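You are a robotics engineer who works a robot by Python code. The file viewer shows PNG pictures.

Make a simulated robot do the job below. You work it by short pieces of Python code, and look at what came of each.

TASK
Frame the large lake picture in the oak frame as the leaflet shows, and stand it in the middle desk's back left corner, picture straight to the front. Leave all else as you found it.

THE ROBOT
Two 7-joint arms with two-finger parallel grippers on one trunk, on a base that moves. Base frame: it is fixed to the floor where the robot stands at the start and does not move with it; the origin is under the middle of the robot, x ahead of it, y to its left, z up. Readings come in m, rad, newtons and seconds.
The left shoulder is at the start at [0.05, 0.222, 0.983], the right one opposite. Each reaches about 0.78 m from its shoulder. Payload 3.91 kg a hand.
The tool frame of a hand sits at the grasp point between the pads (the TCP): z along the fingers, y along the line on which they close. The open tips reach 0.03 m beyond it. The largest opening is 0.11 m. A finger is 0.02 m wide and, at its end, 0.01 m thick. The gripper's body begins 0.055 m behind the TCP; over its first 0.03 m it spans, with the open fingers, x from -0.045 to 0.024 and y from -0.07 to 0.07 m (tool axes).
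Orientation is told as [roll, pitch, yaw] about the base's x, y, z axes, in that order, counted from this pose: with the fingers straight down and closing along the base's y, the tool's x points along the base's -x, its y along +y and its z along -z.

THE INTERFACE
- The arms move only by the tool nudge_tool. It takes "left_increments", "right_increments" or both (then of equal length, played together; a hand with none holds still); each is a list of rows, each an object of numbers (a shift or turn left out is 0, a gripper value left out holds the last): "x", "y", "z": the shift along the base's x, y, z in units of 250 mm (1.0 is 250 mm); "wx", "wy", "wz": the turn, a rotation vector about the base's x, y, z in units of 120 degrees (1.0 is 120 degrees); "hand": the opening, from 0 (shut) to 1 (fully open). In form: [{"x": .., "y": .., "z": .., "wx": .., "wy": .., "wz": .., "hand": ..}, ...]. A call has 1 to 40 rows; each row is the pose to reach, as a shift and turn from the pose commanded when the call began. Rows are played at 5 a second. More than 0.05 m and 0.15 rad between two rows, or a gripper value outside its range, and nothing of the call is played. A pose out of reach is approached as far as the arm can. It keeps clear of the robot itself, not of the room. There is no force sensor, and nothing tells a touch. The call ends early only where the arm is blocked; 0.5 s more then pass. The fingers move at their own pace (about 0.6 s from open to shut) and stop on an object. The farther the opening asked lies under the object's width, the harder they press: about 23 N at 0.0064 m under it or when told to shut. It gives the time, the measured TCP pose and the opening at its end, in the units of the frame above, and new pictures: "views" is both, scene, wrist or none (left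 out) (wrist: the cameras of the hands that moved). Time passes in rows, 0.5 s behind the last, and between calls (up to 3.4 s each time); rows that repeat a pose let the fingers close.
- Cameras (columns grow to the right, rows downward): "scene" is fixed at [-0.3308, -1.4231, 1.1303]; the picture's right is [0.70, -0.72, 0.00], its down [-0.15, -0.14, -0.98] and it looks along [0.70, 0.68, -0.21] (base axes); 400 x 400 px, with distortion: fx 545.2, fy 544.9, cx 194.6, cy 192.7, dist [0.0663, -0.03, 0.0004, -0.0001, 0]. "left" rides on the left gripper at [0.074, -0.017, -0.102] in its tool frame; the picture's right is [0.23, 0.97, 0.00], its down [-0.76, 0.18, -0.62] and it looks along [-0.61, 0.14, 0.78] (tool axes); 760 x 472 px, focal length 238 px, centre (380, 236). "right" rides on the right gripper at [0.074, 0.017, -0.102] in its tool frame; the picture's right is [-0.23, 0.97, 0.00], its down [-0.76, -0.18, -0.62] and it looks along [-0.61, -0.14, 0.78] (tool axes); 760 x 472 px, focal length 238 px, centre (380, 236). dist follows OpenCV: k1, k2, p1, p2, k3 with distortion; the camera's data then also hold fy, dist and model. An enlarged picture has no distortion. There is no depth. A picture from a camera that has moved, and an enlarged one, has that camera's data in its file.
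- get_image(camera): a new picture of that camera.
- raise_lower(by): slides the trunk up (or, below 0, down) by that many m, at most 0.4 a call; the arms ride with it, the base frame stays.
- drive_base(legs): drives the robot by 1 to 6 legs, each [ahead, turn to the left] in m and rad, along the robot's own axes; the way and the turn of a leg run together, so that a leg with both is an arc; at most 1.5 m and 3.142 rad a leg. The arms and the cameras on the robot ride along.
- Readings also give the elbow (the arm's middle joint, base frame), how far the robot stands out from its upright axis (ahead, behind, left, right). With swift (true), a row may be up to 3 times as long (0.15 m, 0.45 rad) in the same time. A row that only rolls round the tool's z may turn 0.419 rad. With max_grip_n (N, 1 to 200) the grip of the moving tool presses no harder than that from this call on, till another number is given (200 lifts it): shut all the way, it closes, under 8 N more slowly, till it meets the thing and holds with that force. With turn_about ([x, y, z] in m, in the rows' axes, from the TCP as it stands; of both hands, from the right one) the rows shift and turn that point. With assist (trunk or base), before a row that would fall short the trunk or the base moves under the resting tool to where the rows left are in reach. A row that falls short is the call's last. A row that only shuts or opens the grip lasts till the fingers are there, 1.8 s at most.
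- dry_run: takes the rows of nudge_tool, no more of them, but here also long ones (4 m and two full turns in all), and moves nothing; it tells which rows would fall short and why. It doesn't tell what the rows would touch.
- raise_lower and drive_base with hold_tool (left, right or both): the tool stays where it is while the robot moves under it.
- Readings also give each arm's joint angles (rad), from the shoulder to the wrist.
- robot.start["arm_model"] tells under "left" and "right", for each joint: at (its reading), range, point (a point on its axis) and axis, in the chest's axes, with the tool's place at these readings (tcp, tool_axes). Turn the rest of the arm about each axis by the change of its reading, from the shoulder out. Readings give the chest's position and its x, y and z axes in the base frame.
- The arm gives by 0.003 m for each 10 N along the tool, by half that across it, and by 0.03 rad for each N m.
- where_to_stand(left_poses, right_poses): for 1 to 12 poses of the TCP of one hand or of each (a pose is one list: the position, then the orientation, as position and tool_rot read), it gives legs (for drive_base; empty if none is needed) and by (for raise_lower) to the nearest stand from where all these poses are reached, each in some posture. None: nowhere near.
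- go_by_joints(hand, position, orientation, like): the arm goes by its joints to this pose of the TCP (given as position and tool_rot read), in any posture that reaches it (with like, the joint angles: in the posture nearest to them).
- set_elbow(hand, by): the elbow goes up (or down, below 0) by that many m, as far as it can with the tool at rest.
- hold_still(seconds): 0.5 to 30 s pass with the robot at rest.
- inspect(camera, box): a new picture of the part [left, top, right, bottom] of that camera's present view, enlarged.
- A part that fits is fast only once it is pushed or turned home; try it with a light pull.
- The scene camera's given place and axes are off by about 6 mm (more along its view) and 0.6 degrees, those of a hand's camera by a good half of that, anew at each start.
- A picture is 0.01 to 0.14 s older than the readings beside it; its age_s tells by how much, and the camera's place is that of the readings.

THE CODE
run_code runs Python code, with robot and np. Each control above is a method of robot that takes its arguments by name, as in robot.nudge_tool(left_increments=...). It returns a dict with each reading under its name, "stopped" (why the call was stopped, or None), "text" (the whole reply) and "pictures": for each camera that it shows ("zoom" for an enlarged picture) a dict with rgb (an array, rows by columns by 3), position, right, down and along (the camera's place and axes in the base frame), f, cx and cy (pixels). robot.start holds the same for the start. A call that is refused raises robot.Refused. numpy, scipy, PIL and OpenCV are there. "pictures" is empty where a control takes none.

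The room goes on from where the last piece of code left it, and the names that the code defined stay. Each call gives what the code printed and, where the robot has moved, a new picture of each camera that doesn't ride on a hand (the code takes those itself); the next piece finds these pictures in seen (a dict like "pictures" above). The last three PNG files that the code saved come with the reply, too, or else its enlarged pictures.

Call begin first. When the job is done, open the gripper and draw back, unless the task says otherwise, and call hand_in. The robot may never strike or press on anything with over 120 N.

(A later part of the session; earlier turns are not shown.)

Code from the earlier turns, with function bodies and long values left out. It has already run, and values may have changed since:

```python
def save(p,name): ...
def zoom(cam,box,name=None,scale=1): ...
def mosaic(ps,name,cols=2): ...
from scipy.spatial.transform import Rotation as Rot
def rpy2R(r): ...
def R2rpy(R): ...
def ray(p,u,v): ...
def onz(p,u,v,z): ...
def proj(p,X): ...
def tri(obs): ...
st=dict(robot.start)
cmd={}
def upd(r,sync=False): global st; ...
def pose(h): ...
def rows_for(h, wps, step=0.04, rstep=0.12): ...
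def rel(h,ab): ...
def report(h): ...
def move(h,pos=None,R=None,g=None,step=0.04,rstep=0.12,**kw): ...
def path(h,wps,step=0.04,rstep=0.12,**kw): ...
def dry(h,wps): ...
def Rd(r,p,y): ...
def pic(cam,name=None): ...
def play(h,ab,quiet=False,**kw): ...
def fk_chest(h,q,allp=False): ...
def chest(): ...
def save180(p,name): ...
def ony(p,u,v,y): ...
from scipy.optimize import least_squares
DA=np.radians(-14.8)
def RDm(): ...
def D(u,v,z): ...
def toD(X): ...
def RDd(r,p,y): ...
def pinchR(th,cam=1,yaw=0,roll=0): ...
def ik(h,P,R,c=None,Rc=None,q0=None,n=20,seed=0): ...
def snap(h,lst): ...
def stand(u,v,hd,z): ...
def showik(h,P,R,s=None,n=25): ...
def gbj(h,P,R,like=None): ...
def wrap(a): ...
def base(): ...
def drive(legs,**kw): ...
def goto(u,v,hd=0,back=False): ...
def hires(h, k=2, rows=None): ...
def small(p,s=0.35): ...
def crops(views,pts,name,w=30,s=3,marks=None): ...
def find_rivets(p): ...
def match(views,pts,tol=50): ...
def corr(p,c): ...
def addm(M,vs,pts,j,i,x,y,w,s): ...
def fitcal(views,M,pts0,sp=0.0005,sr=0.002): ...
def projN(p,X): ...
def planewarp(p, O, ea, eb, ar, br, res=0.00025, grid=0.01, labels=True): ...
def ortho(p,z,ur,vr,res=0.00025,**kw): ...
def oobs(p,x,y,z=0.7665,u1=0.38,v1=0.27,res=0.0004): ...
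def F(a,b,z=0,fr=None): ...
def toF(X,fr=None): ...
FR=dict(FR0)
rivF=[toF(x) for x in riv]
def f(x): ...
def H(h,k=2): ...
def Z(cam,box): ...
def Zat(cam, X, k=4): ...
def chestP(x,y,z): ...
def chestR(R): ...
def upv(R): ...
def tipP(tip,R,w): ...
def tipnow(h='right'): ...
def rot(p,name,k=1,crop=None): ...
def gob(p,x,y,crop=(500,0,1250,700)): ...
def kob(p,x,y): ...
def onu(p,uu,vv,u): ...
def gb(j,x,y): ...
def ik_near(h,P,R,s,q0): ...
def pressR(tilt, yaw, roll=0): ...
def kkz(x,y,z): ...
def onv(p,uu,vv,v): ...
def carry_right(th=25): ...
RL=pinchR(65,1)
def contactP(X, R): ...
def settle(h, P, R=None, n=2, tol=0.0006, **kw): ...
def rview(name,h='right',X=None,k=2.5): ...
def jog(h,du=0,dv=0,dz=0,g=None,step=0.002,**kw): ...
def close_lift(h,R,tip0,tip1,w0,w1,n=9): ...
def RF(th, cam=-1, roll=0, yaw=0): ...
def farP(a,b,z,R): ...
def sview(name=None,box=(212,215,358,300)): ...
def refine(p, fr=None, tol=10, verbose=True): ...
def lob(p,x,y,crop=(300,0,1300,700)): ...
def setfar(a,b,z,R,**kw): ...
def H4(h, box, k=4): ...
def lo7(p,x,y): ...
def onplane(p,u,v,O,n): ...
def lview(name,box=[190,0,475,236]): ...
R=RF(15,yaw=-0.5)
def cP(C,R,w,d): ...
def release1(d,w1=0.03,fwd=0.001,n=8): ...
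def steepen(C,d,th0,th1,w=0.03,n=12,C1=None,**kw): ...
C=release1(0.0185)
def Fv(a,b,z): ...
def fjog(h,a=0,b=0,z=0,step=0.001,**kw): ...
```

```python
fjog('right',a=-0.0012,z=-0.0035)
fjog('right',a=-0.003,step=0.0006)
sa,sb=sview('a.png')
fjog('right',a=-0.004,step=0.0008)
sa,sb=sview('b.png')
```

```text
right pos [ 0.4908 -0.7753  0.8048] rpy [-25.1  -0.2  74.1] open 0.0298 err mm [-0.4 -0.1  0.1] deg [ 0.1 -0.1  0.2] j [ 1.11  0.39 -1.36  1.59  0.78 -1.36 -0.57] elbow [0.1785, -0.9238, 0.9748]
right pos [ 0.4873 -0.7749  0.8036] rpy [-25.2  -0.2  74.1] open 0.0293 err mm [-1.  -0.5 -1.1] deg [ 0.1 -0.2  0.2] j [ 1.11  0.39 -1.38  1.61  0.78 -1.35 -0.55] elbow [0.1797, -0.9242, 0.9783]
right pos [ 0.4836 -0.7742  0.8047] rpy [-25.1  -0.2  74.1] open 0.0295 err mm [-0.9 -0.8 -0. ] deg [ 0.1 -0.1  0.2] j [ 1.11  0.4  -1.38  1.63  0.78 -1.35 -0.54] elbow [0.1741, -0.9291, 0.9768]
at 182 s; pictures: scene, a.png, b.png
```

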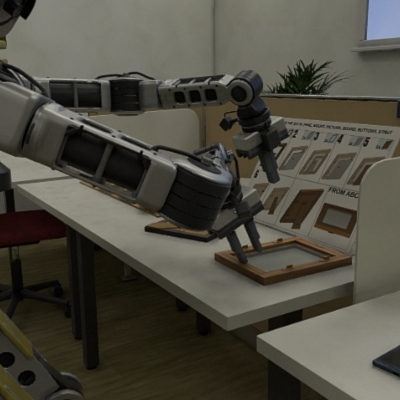

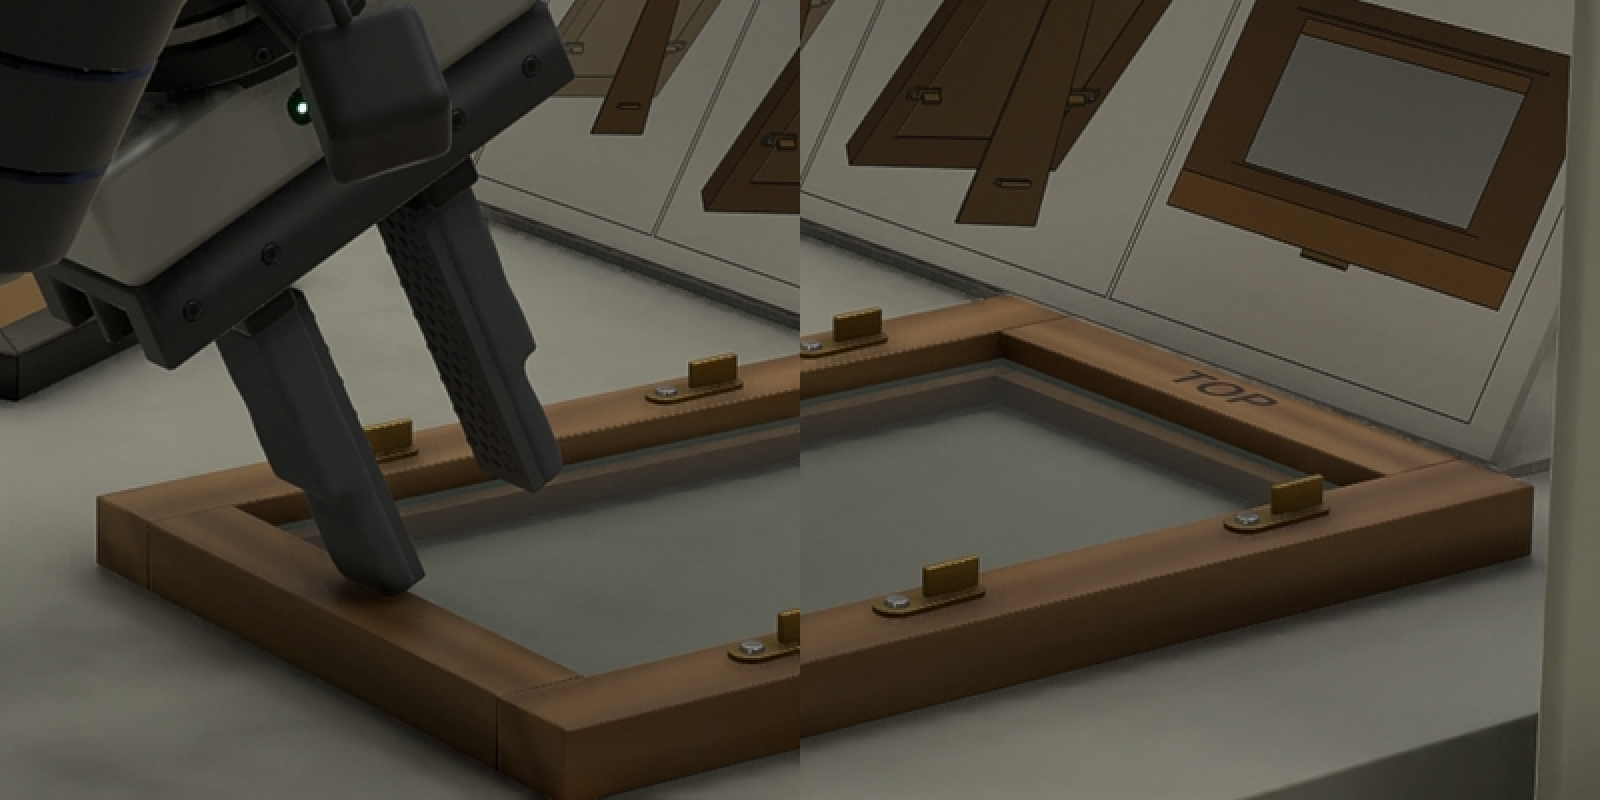

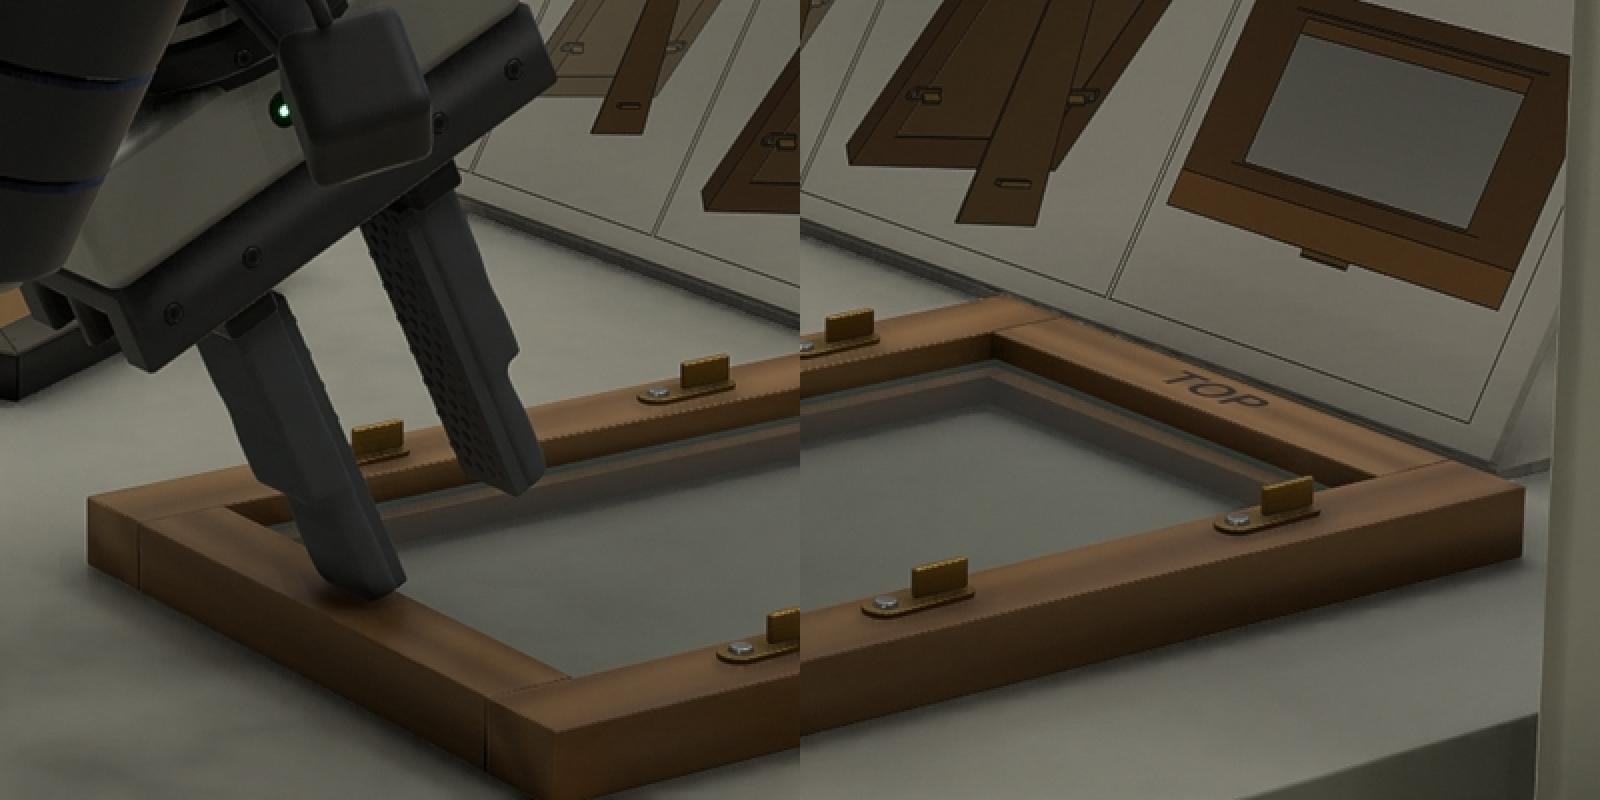

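```python
fjog('right',z=0.01,step=0.005,quiet=True)
move('right',D(0.13,0.17,0.90),pinchR(50,-1),g=0.05)
k9=H4('left',[95,0,475,236]); rot(k9,'a.png',1,(200,0,1520,944))
g9=H4('right',[285,0,665,236]); rot(g9,'b.png',-1,(0,0,1200,944))
```

```text
right pos [ 0.4593 -0.763   0.8993] rpy [-40.2  -0.1  74.9] open 0.0497 err mm [ 1.2  0.8 -0.7] deg [-0.  -0.2 -0.3] j [ 1.18  0.52 -1.34  2.    0.62 -1.48 -0.38] elbow [0.1595, -0.9511, 1.0021]
at 184 s; pictures: scene, a.png, b.png
```

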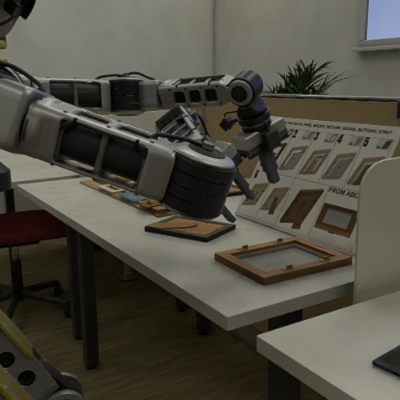

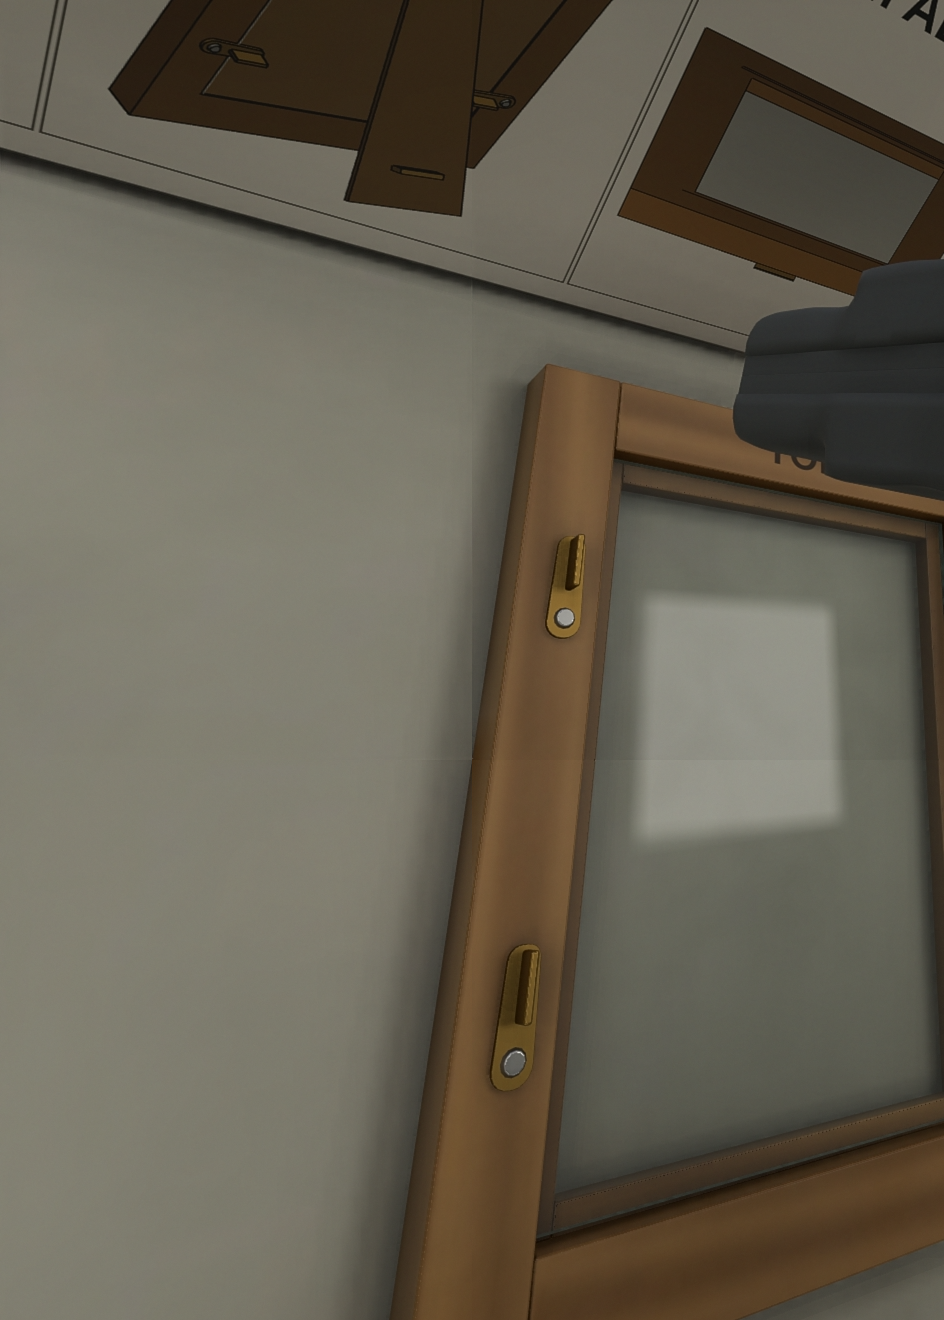

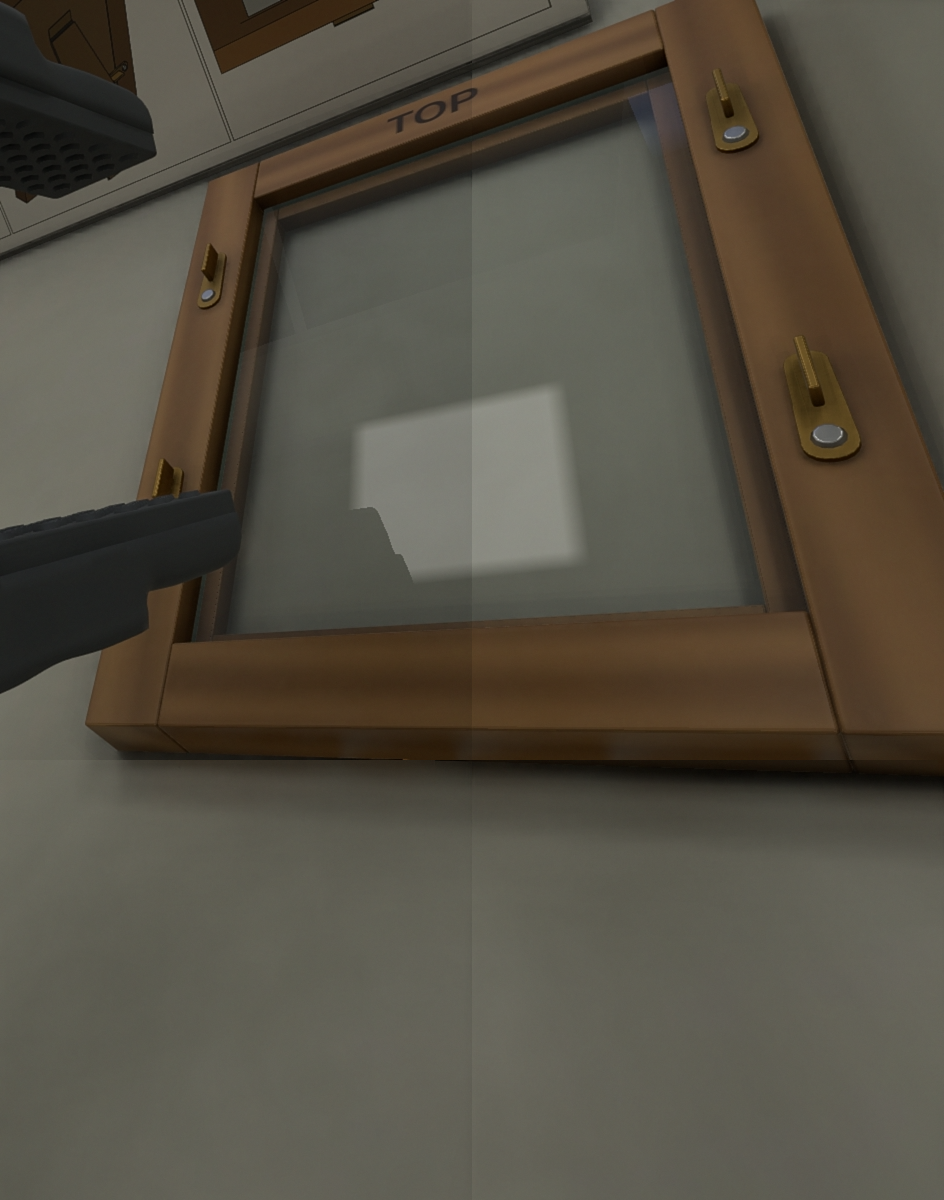

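```python
def stow():
    move('left',chestP(0.42,0.26,0.0),chest()[1]@RDm().T@pinchR(55,1),g=0.0)
    carry_right(10)
def to_rack(v):
    upd(robot.raise_lower(by=1.14-chest()[0][2]),True)
    goto(-0.30,v+0.04,-15,back=True)
    upd(robot.raise_lower(by=1.11-chest()[0][2]),True)
move('left',D(0.22,0.30,1.03),pinchR(60,1)); move('right',D(0.10,0.13,0.98),pinchR(25,-1))
stow(); to_rack(1.027)
vs_=1.027
path('right',[(D(0.12,vs_-0.12,0.98),pinchR(25,-1),0.05),(D(0.15,vs_,0.88),pinchR(30,-1),0.05)])
g4=H('right')
R=pinchR(18,-1)
move('right',tipP(D(0.16,vs_,0.785),R,0.05),R,step=0.025)
path('left',[(D(0.22,vs_+0.06,1.02),pinchR(60,1),0.0),(contactP(D(0.33,vs_-0.03,0.90),RL),RL,0.0)])
k3=H('left')
mosaic([ortho(k,0.7635,(0.18,0.40),(vs_-0.095,vs_+0.095),0.0003) for k in (g4,k3)],'a.png',2)
```

```text
left pos [ 0.5784 -0.6586  1.0316] rpy [  30.1   -0.1 -104.5] open 0.0001 err mm [0.1 2.6 1.6] deg [-0.1 -0.1  0.3] j [ 1.65  0.44 -1.37  1.61  1.13 -1.69 -0.27] elbow [0.4893, -0.3547, 1.1287]
right pos [ 0.4183 -0.794   0.9803] rpy [-64.8   0.1  75.1] open 0.0497 err mm [-0.6  0.9  0.3] deg [-0.1  0.2 -0.1] j [ 1.18  0.76 -1.33  2.35  0.25 -1.44 -0.26] elbow [0.104, -0.9913, 1.0193]
left pos [ 0.5413 -0.4586  1.0999] rpy [  35.2   -0.1 -116.4] open 0.0001 err mm [0.1 0.3 2.6] deg [-0.2 -0.1  0.2] j [ 1.7   1.16 -1.11  2.19  1.43 -1.69 -0.59] elbow [0.4325, -0.1509, 1.126]
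right pos [ 0.3617 -0.9062  1.0508] rpy [-80.    0.2  63.5] open 0.0497 err mm [-0.3  0.6 -0.6] deg [-0.2  0.   0.1] j [ 1.14  1.18 -1.2   2.5   0.1  -1.31 -0.17] elbow [-0.0163, -1.0204, 1.0518]
base u,v,hd -0.297 1.066 -14.7 odo [0.2769, 0.211, -0.516] chest [0.2745, 0.2109, 1.1349] t 201.9
right pos [0.6977 0.0599 0.8793] rpy [-60.2   0.4  75. ] open 0.0497 err mm [ 1.3  0.3 -0.7] deg [-0.4 -0.1 -0.2] j [ 1.02  0.17 -1.55  1.9  -0.   -1.52 -0.16] elbow [0.4135, -0.156, 0.9586]
right pos [0.6869 0.06   0.8182] rpy [-71.8  -0.1  75.5] open 0.0497 err mm [ 1.  -2.4  0.2] deg [0.1 0.1 0.3] j [ 0.9   0.19 -1.74  1.78 -0.42 -1.4   0.07] elbow [0.3917, -0.151, 0.9207]
left pos [ 0.8543 -0.0135  0.9301] rpy [  24.9    0.2 -104.6] open 0.0001 err mm [-4.9  1.  -1.3] deg [0.2 0.  0.2] j [ 1.49  0.26 -1.46  1.15  1.06 -1.44 -0.41] elbow [0.7099, 0.2879, 1.0885]
at 209 s; pictures: scene, a.png
```

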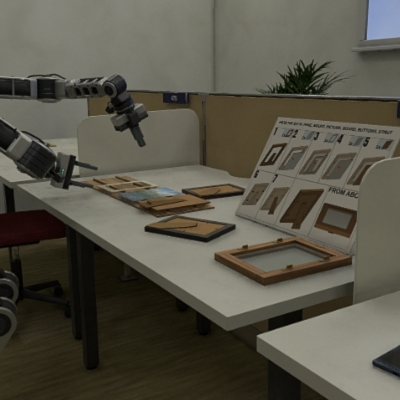

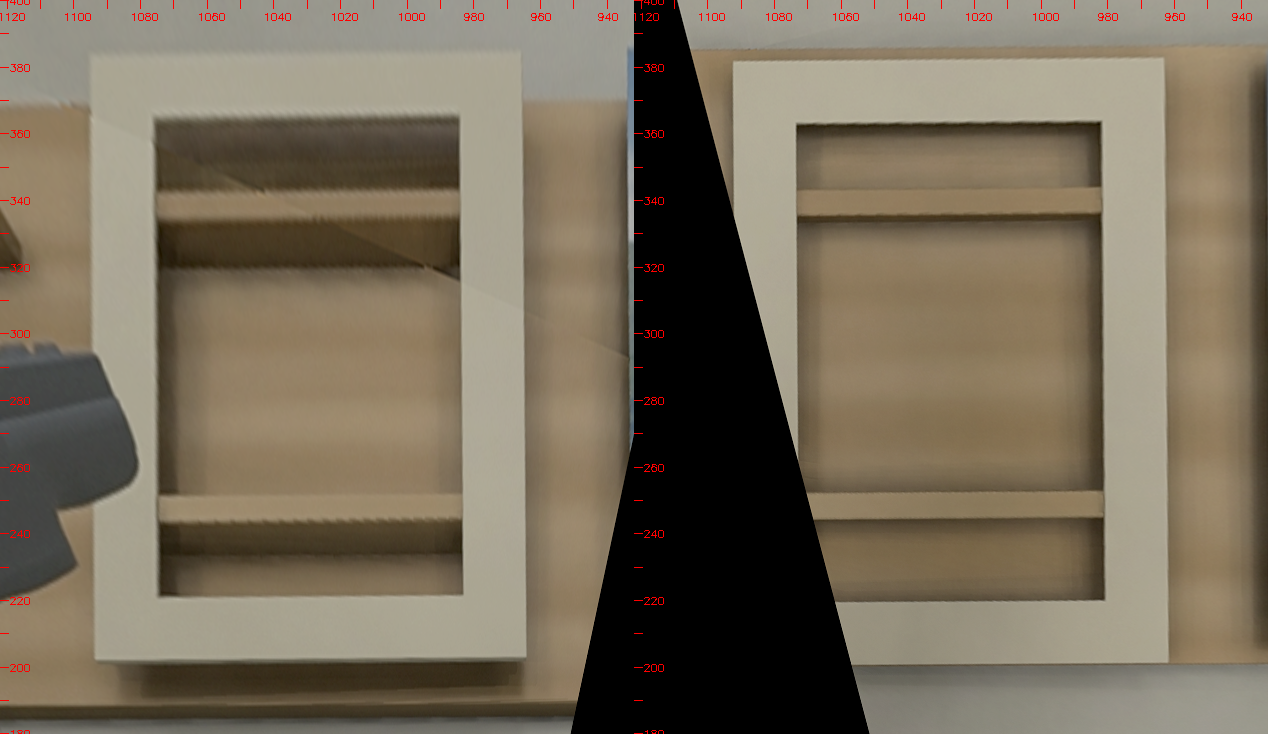

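```python
cmd['left']=(pose('left')[0],cmd['left'][1])
vs_=1.0285
move('left',contactP(D(0.371,vs_-0.008,0.80),RL),RL,step=0.025)
move('left',contactP(D(0.371,vs_-0.008,0.768),RL),RL,step=0.01)
def lcontact():
    P,R=pose('left'); return toD(P+0.03*R[:,2]-0.01*upv(R))
print(lcontact())
ims=[small(Zat('scene',D(0.27,vs_,0.79),5),2)]
jog('left',dz=-0.005); print(lcontact())
ims.append(small(Zat('scene',D(0.27,vs_,0.79),5),2))
mosaic(ims,'a.png')
z=rview('c.png','left',D(0.34,vs_,0.765))
```

```text
left pos [ 0.9085 -0.0041  0.8333] rpy [  25.     0.2 -104.7] open 0.0001 err mm [ 3.6 -1.9  1.9] deg [ 0.2 -0.1  0.1] j [ 1.33  0.18 -1.48  0.82  1.   -1.19 -0.59] elbow [0.6952, 0.2686, 1.0449]
left pos [ 0.909  -0.0052  0.8004] rpy [  25.2    0.1 -104.6] open 0.0001 err mm [ 4.1 -3.   1. ] deg [ 0.  -0.2  0.2] j [ 1.28  0.15 -1.48  0.74  0.98 -1.12 -0.6 ] elbow [0.6872, 0.2591, 1.0295]
[0.3758 1.0187 0.769 ]
left pos [ 0.9088 -0.0033  0.7967] rpy [  25.2    0.1 -104.6] open 0.0001 err mm [ 3.9 -1.1  2.3] deg [ 0.  -0.2  0.2] j [ 1.27  0.14 -1.48  0.72  0.97 -1.11 -0.61] elbow [0.6865, 0.2582, 1.0285]
[0.3752 1.0205 0.7653]
at 212 s; pictures: scene, a.png, c.png
```

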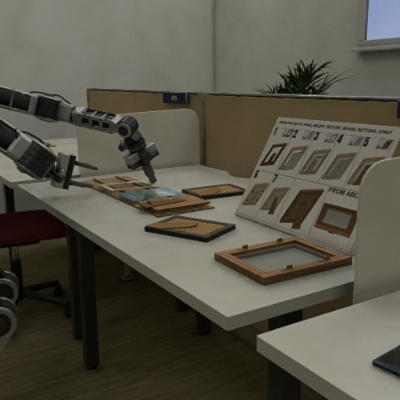

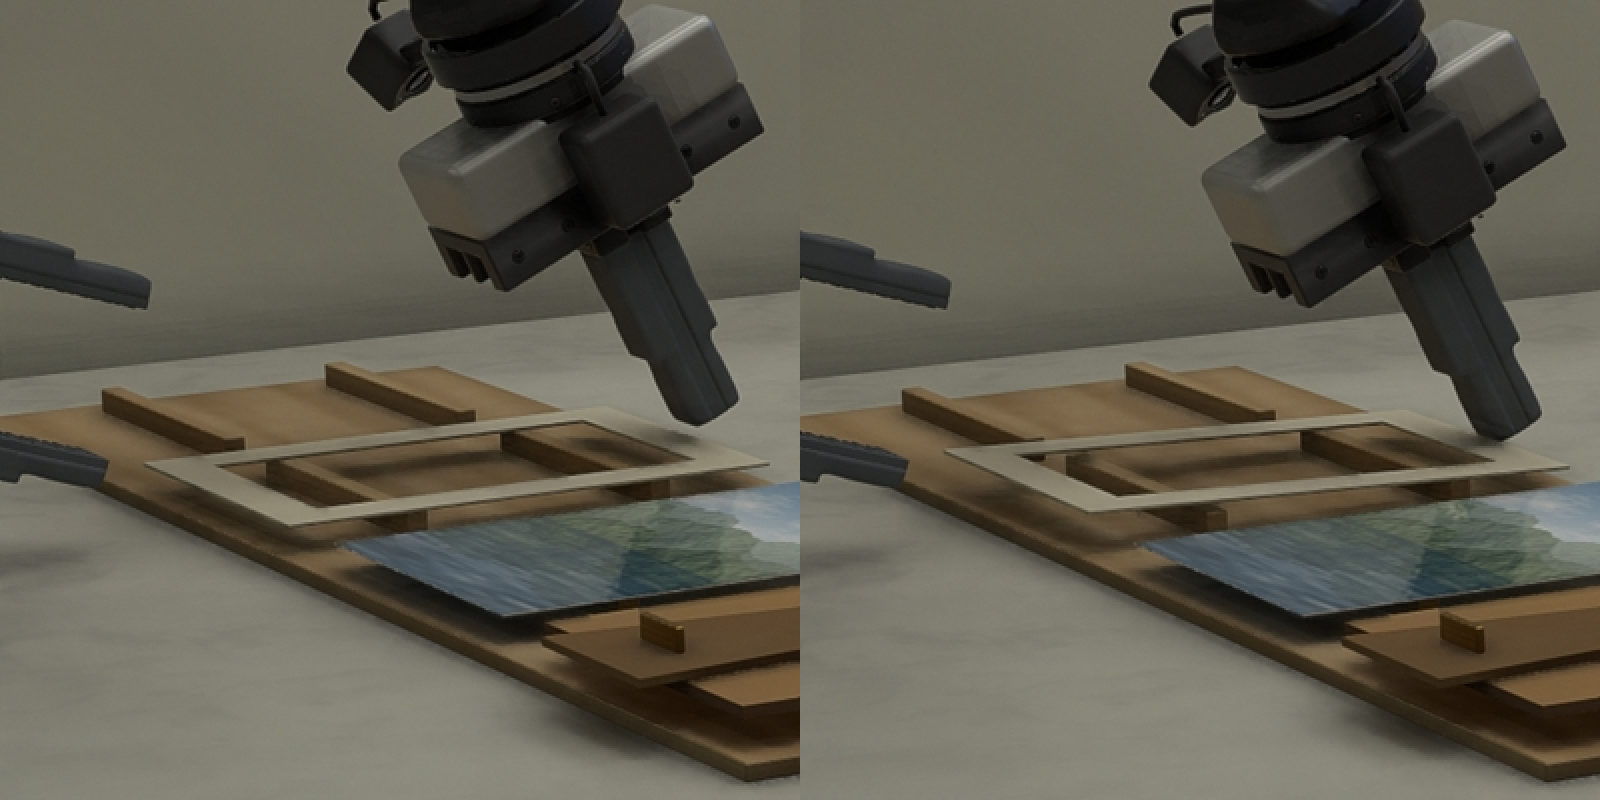

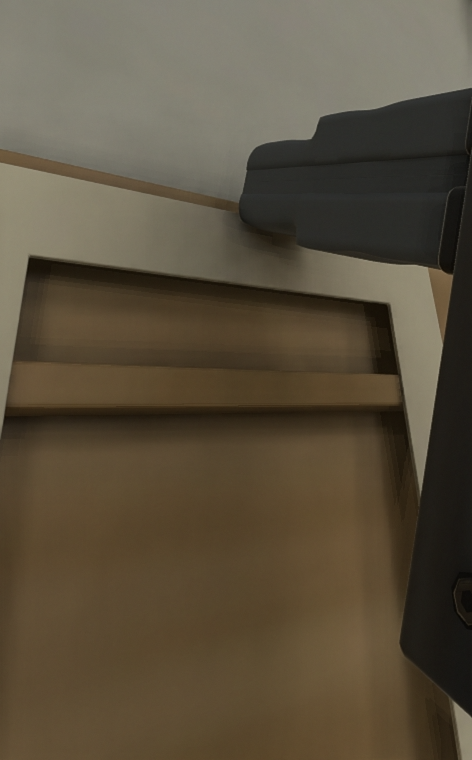

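```python
jog('left',dz=0.003,quiet=True); jog('left',du=-0.005,quiet=True); jog('left',dz=-0.006,step=0.001); print(lcontact())
move('right',tipP(D(0.196,vs_,0.7700),R,0.05),R,step=0.01); print(toD(tipnow()))
save(small(Zat('scene',D(0.27,vs_,0.79),5),2),'a.png')
z=rview('b.png','right',D(0.21,vs_-0.01,0.775),3)
```

```text
left pos [ 0.9053 -0.0015  0.7949] rpy [  25.2    0.1 -104.6] open 0.0001 err mm [ 5.3 -0.6  3.5] deg [ 0.  -0.2  0.2] j [ 1.3   0.16 -1.54  0.77  1.01 -1.11 -0.56] elbow [0.691, 0.2671, 1.0253]
[0.3713 1.0213 0.7635]
right pos [0.7222 0.053  0.8028] rpy [-72.    0.2  75.3] open 0.0497 err mm [ 1.1 -1.6 -0.2] deg [-0.2  0.1  0.1] j [ 0.91  0.14 -1.73  1.62 -0.4  -1.3   0.1 ] elbow [0.403, -0.1418, 0.9237]
[0.1975 1.0271 0.7699]
at 217 s; pictures: scene, a.png, b.png
```

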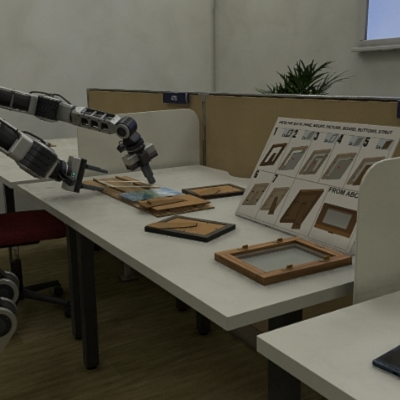

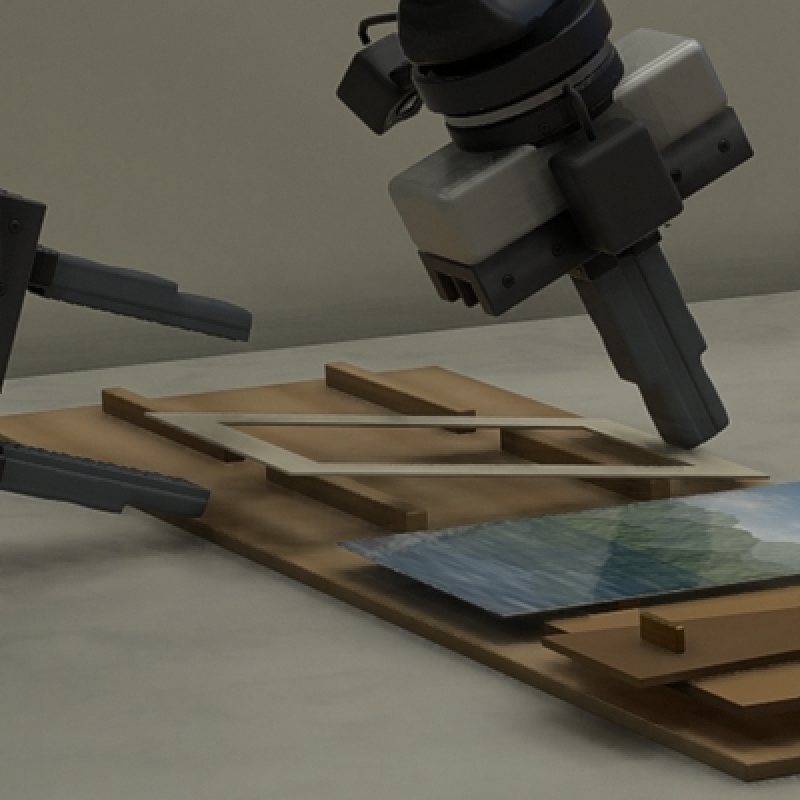

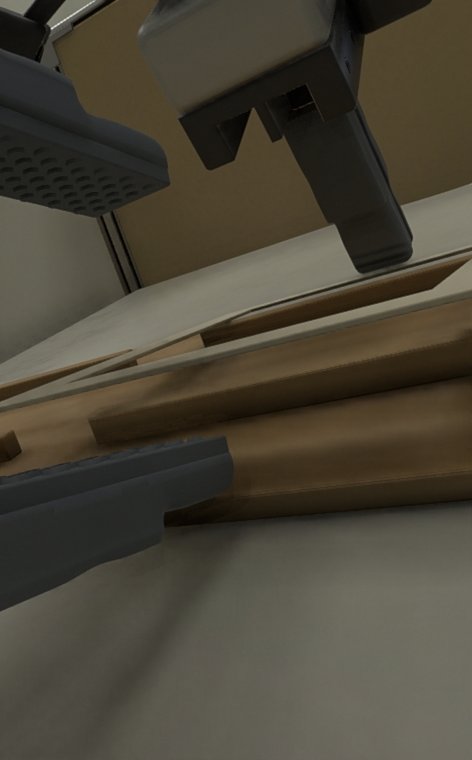

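```python
def finish_pick(v,u_tip=0.2215,z_tip=0.770,R=None,name='a.png'):
    move('right',tipP(D(u_tip,v,z_tip),R,0.05),R,step=0.006); print(toD(tipnow()))
    jog('right',dz=0.003,quiet=True)
    jog('left',dz=0.006,step=0.0015,quiet=True); jog('left',dz=0.07,step=0.025,quiet=True)
    a=small(Zat('scene',D(0.27,v,0.79),5),2)
    tip0=cmd['right'][0]+0.03*R[:,2]-0.025*upv(R)
    close_lift('right',R,tip0,tip0+RDm()@np.array([0.0055,0,0.029]),0.05,0.010)
    play('right',[(cmd['right'][0],R,0.0)]*2)
    b=small(Zat('scene',D(0.27,v,0.79),5),2); mosaic([a,b],name)
finish_pick(vs_+0.001,R=R)
```

```text
right pos [0.7469 0.0482 0.8042] rpy [-72.    0.2  75.3] open 0.0497 err mm [ 0.9 -0.9  1.2] deg [-0.2  0.1  0.1] j [ 0.94  0.11 -1.72  1.53 -0.36 -1.23  0.11] elbow [0.4093, -0.1329, 0.9306]
[0.2226 1.0288 0.7713]
right pos [0.7458 0.0475 0.8159] rpy [-72.    0.2  75.3] open 0.0096 err mm [ 0.4 -1.8 -0.1] deg [-0.2  0.1  0.1] j [ 0.96  0.12 -1.7   1.56 -0.34 -1.25  0.08] elbow [0.4111, -0.1383, 0.9359]
right pos [0.7469 0.0485 0.8159] rpy [-72.    0.2  75.3] open 0.0005 err mm [ 1.5 -0.8 -0.1] deg [-0.2  0.1  0.1] j [ 0.96  0.12 -1.7   1.56 -0.34 -1.25  0.08] elbow [0.413, -0.135, 0.9384]
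at 224 s; pictures: scene, a.png
```

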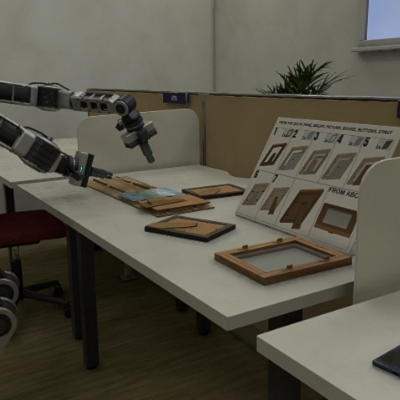

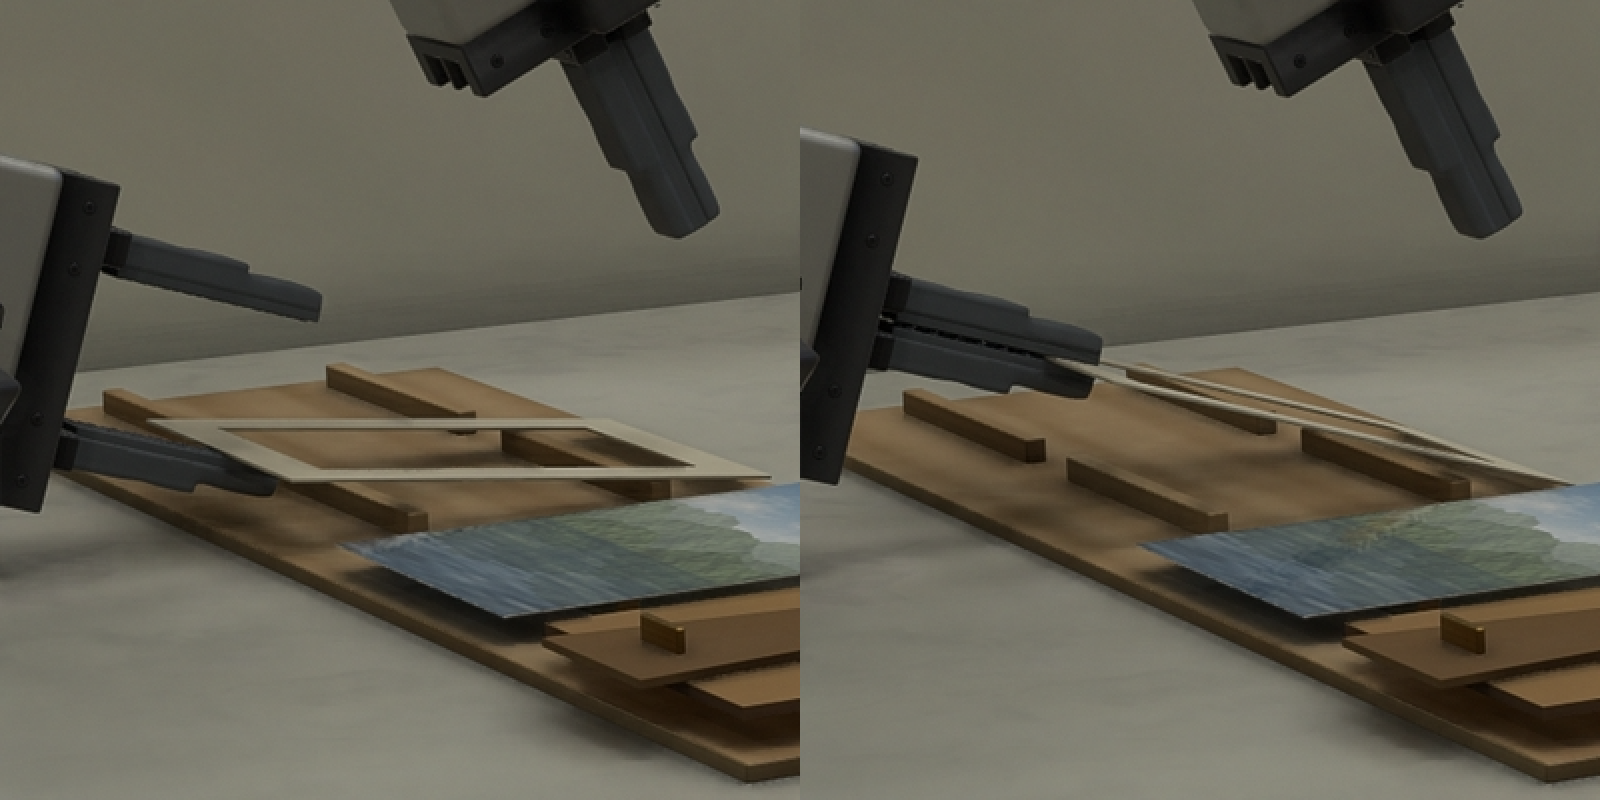

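```python
path('left',[(D(0.30,vs_+0.03,1.00),RL,0.0),(D(0.22,vs_+0.20,1.08),pinchR(60,1),0.0)])
jog('right',dz=0.04,step=0.01,quiet=True)
move('right',D(0.19,vs_-0.05,0.93),pinchR(12,-1),step=0.025)
def roll_by(h,deg,rstep=0.2):
    P,R=cmd[h]; n=int(np.ceil(abs(np.radians(deg))/rstep))
    return play(h,[(P,R@Rot.from_euler('z',deg*i/n,degrees=True).as_matrix(),None) for i in range(1,n+1)])
ims=[small(Zat('scene',D(0.28,vs_-0.05,0.92),5),2)]
roll_by('right',60)
print([l for l in st['text'].split('\n') if 'allow' in l])
ims.append(small(Zat('scene',D(0.28,vs_-0.05,0.92),5),2))
mosaic(ims,'a.png')
g=H('right'); rot(g,'b.png',-1,(400,0,1200,700))
```

```text
left pos [0.8198 0.2376 1.081 ] rpy [  29.9   -0.2 -104.6] open 0.0001 err mm [4.3 1.1 1. ] deg [-0.1  0.1  0.2] j [ 1.7   1.08 -1.24  2.    1.32 -1.73 -0.47] elbow [0.6853, 0.5231, 1.1363]
right pos [0.7242 0.0009 0.9302] rpy [-77.9   0.1  75.3] open 0.0005 err mm [ 1.5 -1.6  0.2] deg [-0.1  0.1  0.1] j [ 1.1   0.32 -1.59  1.93 -0.26 -1.36 -0.04] elbow [0.3943, -0.2, 0.9777]
right pos [0.7246 0.0014 0.9301] rpy [-66.9 -58.   55.5] open 0.0005 err mm [ 1.9 -1.1  0.1] deg [ 0.1 -0.1  0.1] j [ 0.8   0.28 -1.29  1.92 -0.39 -1.26  0.71] elbow [0.3616, -0.1641, 0.9122]
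["right joints allow a turn about the tool's z of: [1.92, -5.061]"]
at 231 s; pictures: scene, a.png, b.png
```

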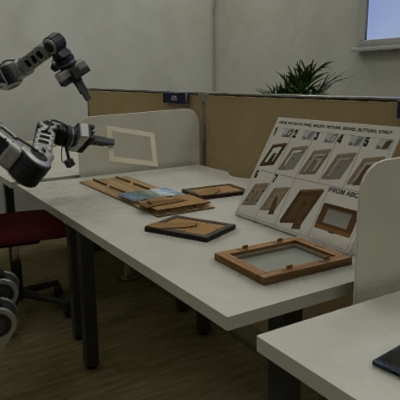

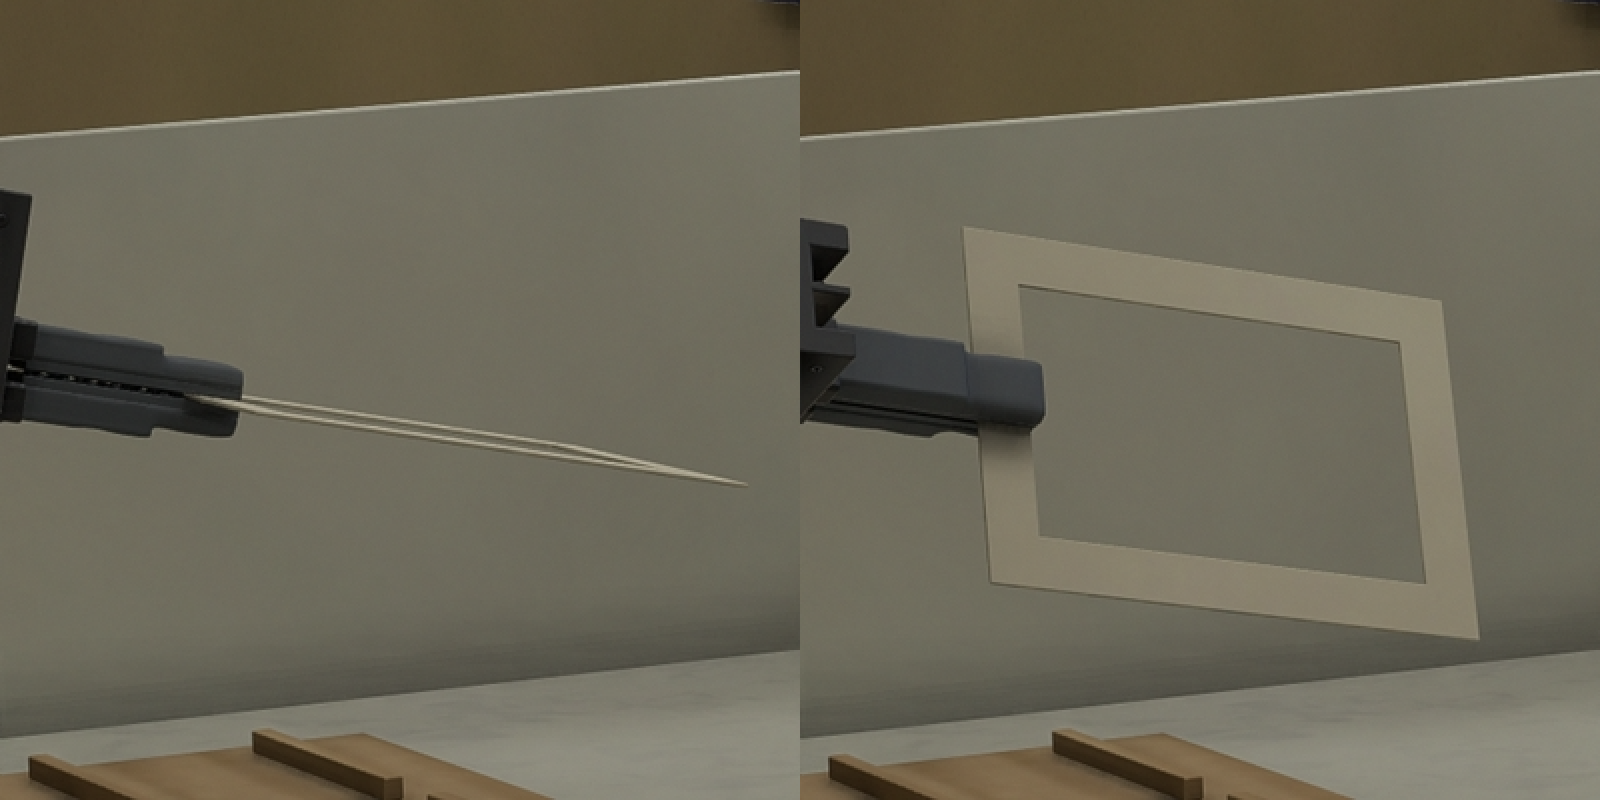

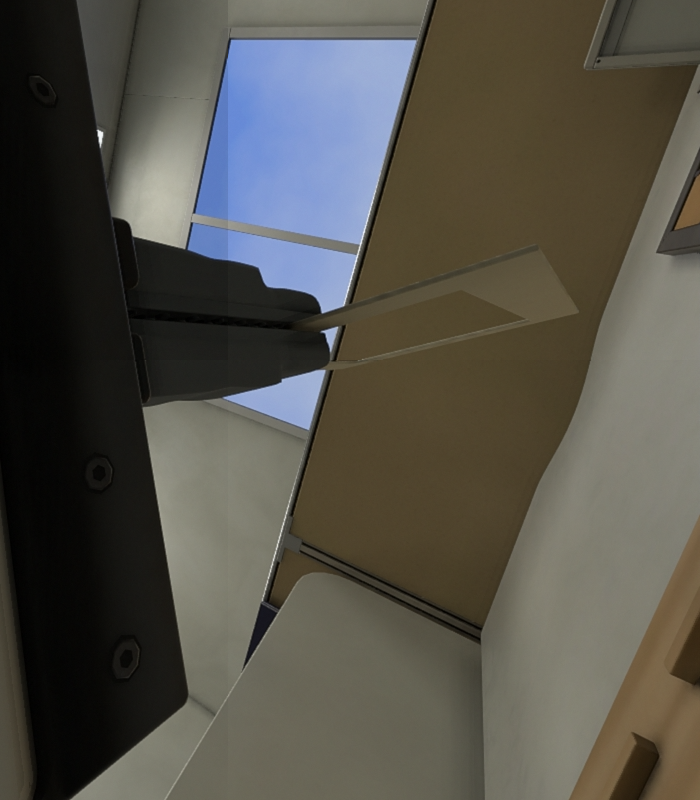

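```python
roll_by('right',-180)
print([l for l in st['text'].split('\n') if 'allow' in l])
ims=[ims[1],small(Zat('scene',D(0.28,vs_-0.05,0.92),5),2)]
mosaic(ims,'a.png')
```

```text
right pos [0.7236 0.0025 0.9307] rpy [  66.8   57.5 -124.7] open 0.0005 err mm [ 0.9 -0.   0.7] deg [-0.3  0.3  0. ] j [ 1.72  0.1  -2.22  1.92  0.08 -1.42 -1.46] elbow [0.4588, -0.1621, 1.1455]
["right joints allow a turn about the tool's z of: [5.061, -1.92]"]
at 234 s; pictures: scene, a.png
```

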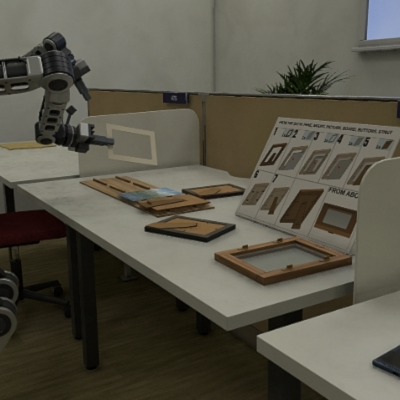

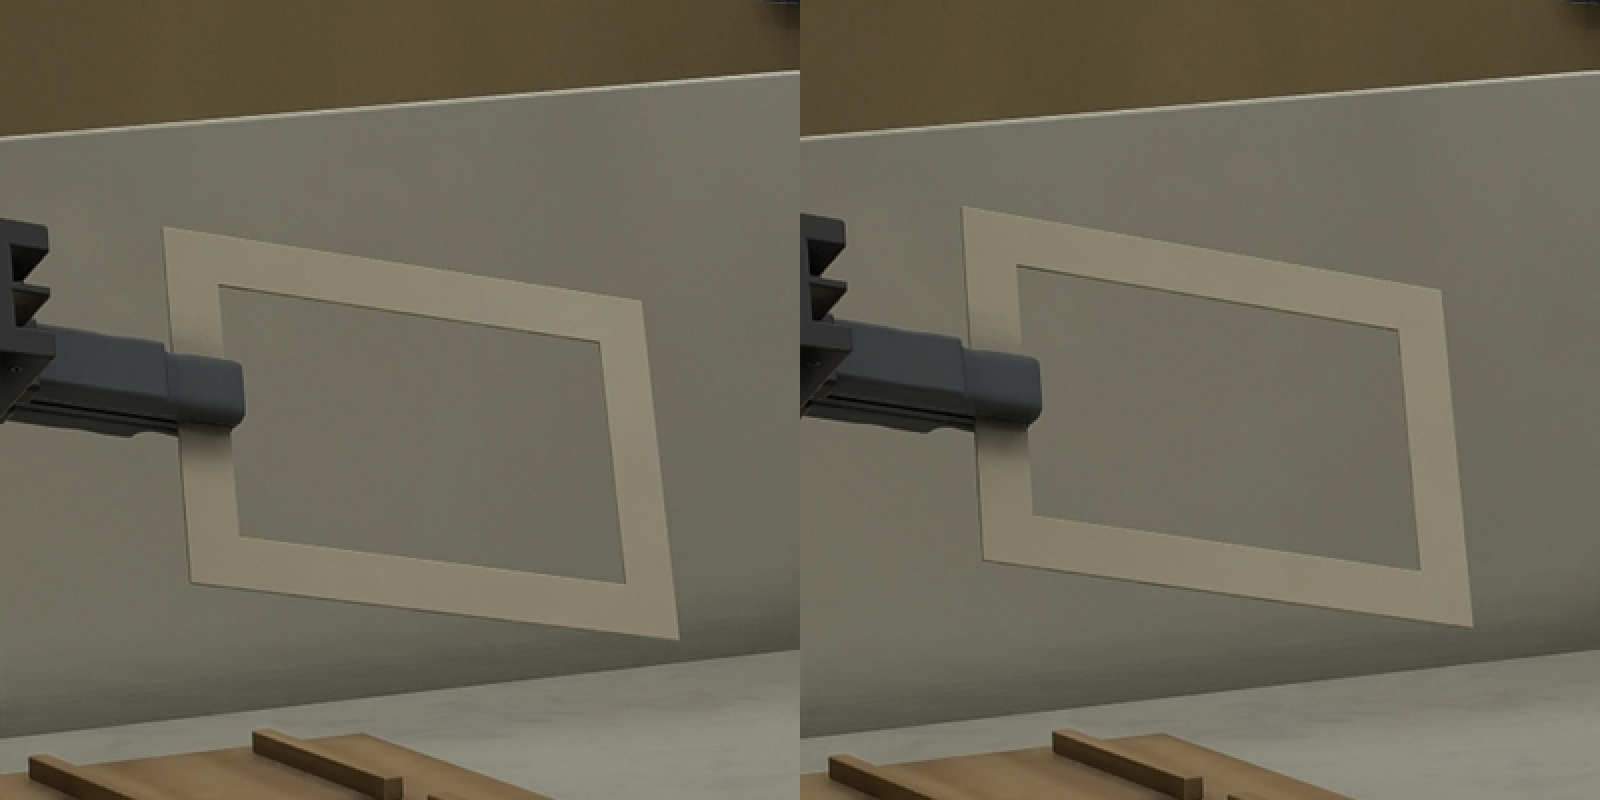

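```python
roll_by('right',120)
stow()
def to_frame():
    upd(robot.raise_lower(by=1.14-chest()[0][2]),True)
    goto(-0.33,0.33,-12)
    upd(robot.raise_lower(by=1.10-chest()[0][2]),True)
to_frame()
def fit_frame(views,fr=None,tol=25):
    fr=fr or FR; Ms=[match([p],[F(*x,fr=fr) for x in rivF],tol) for p in views]
    def mk(x): return dict(c=fr['c']+np.array([x[0],x[1],0]),yaw=fr['yaw']+x[2])
    def f(x): return np.concatenate([proj(p,F(*rivF[i],fr=mk(x)))-m for p,M in zip(views,Ms) for (j,i),m in M.items()])
    s=least_squares(f,np.zeros(3),x_scale=0.01); new=mk(s.x)
    print('frame fit n',[len(M) for M in Ms],'centre',toD(new['c']),'yaw',round(np.degrees(new['yaw']-DA),2),'res',np.abs(s.fun).max().round(2))
    return new
```

```text
right pos [0.7229 0.0015 0.9306] rpy [-78.1   0.1  75.4] open 0.0005 err mm [ 0.2 -1.   0.6] deg [-0.1 -0.1  0.2] j [ 1.11  0.32 -1.6   1.93 -0.26 -1.36 -0.04] elbow [0.3996, -0.201, 0.9801]
left pos [0.7743 0.2282 1.1105] rpy [  35.2    0.2 -119.5] open 0.0001 err mm [ 5.6 -2.6  1.5] deg [ 0.1 -0.2 -0.1] j [ 1.76  1.15 -1.18  2.16  1.43 -1.66 -0.61] elbow [0.6745, 0.543, 1.1412]
right pos [ 0.5684 -0.2054  1.0607] rpy [-80.1   0.2  60.6] open 0.0005 err mm [1.  1.4 1.6] deg [-0.2 -0.   0. ] j [ 1.3   1.19 -1.36  2.49  0.1  -1.31 -0.11] elbow [0.1876, -0.3017, 1.0791]
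base u,v,hd -0.319 0.334 -11.1 odo [0.0651, -0.4912, -0.45] chest [0.0661, -0.4903, 1.1396] t 252.5
at 254 s; pictures: scene
```

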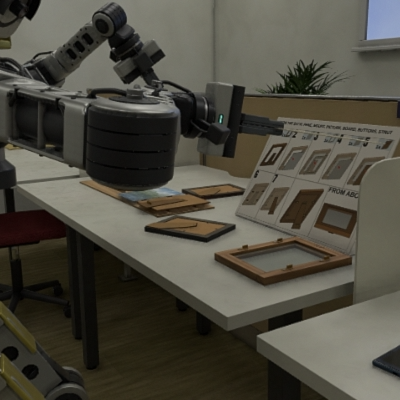

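```python
R=RF(18,yaw=-0.5); Ls=0.189
path('right',[(D(0.10,0.16,1.02),RF(12),None),(farP(0.075,0,0.10,R),R,None),(farP(0.078,0,0.02,R),R,None)],step=0.03)
setfar(0.078,0,0.006,R,step=0.008)
path('left',[(D(0.18,0.30,1.03),pinchR(65,1),None),(D(0.235,0.155,0.93),pinchR(68,1),None)])
k7=H4('left',[95,0,475,236]); FRn=fit_frame([k7]); rot(k7,'a.png',1)
sa,sb=sview('b.png')
```

```text
right pos [ 0.4738 -0.7712  0.8437] rpy [-72.1  -0.1  74.2] open 0.0005 err mm [ 0.7 -0.6 -1.2] deg [ 0.1 -0.2  0.2] j [ 0.97  0.64 -1.62  2.01 -0.34 -1.23  0.05] elbow [0.1312, -0.9469, 0.9566]
right pos [ 0.4736 -0.7722  0.8299] rpy [-72.   -0.1  74.2] open 0.0005 err mm [ 0.5 -1.6 -1. ] deg [ 0.1 -0.1  0.2] j [ 0.96  0.63 -1.65  1.98 -0.37 -1.21  0.09] elbow [0.1309, -0.9463, 0.9568]
far(meas) [ 0.079  -0.0005  0.0051]
left pos [ 0.5561 -0.808   0.9285] rpy [  21.8    0.1 -104.7] open 0.0001 err mm [ 0.3 -2.8 -1.5] deg [0.2 0.1 0.1] j [ 1.56 -0.19 -1.5   0.82  1.16 -1.48 -0.36] elbow [0.4357, -0.5083, 1.0944]
frame fit n [1] centre [0.2502 0.1668 0.7665] yaw -0.75 res 0.0
at 260 s; pictures: scene, a.png, b.png
```

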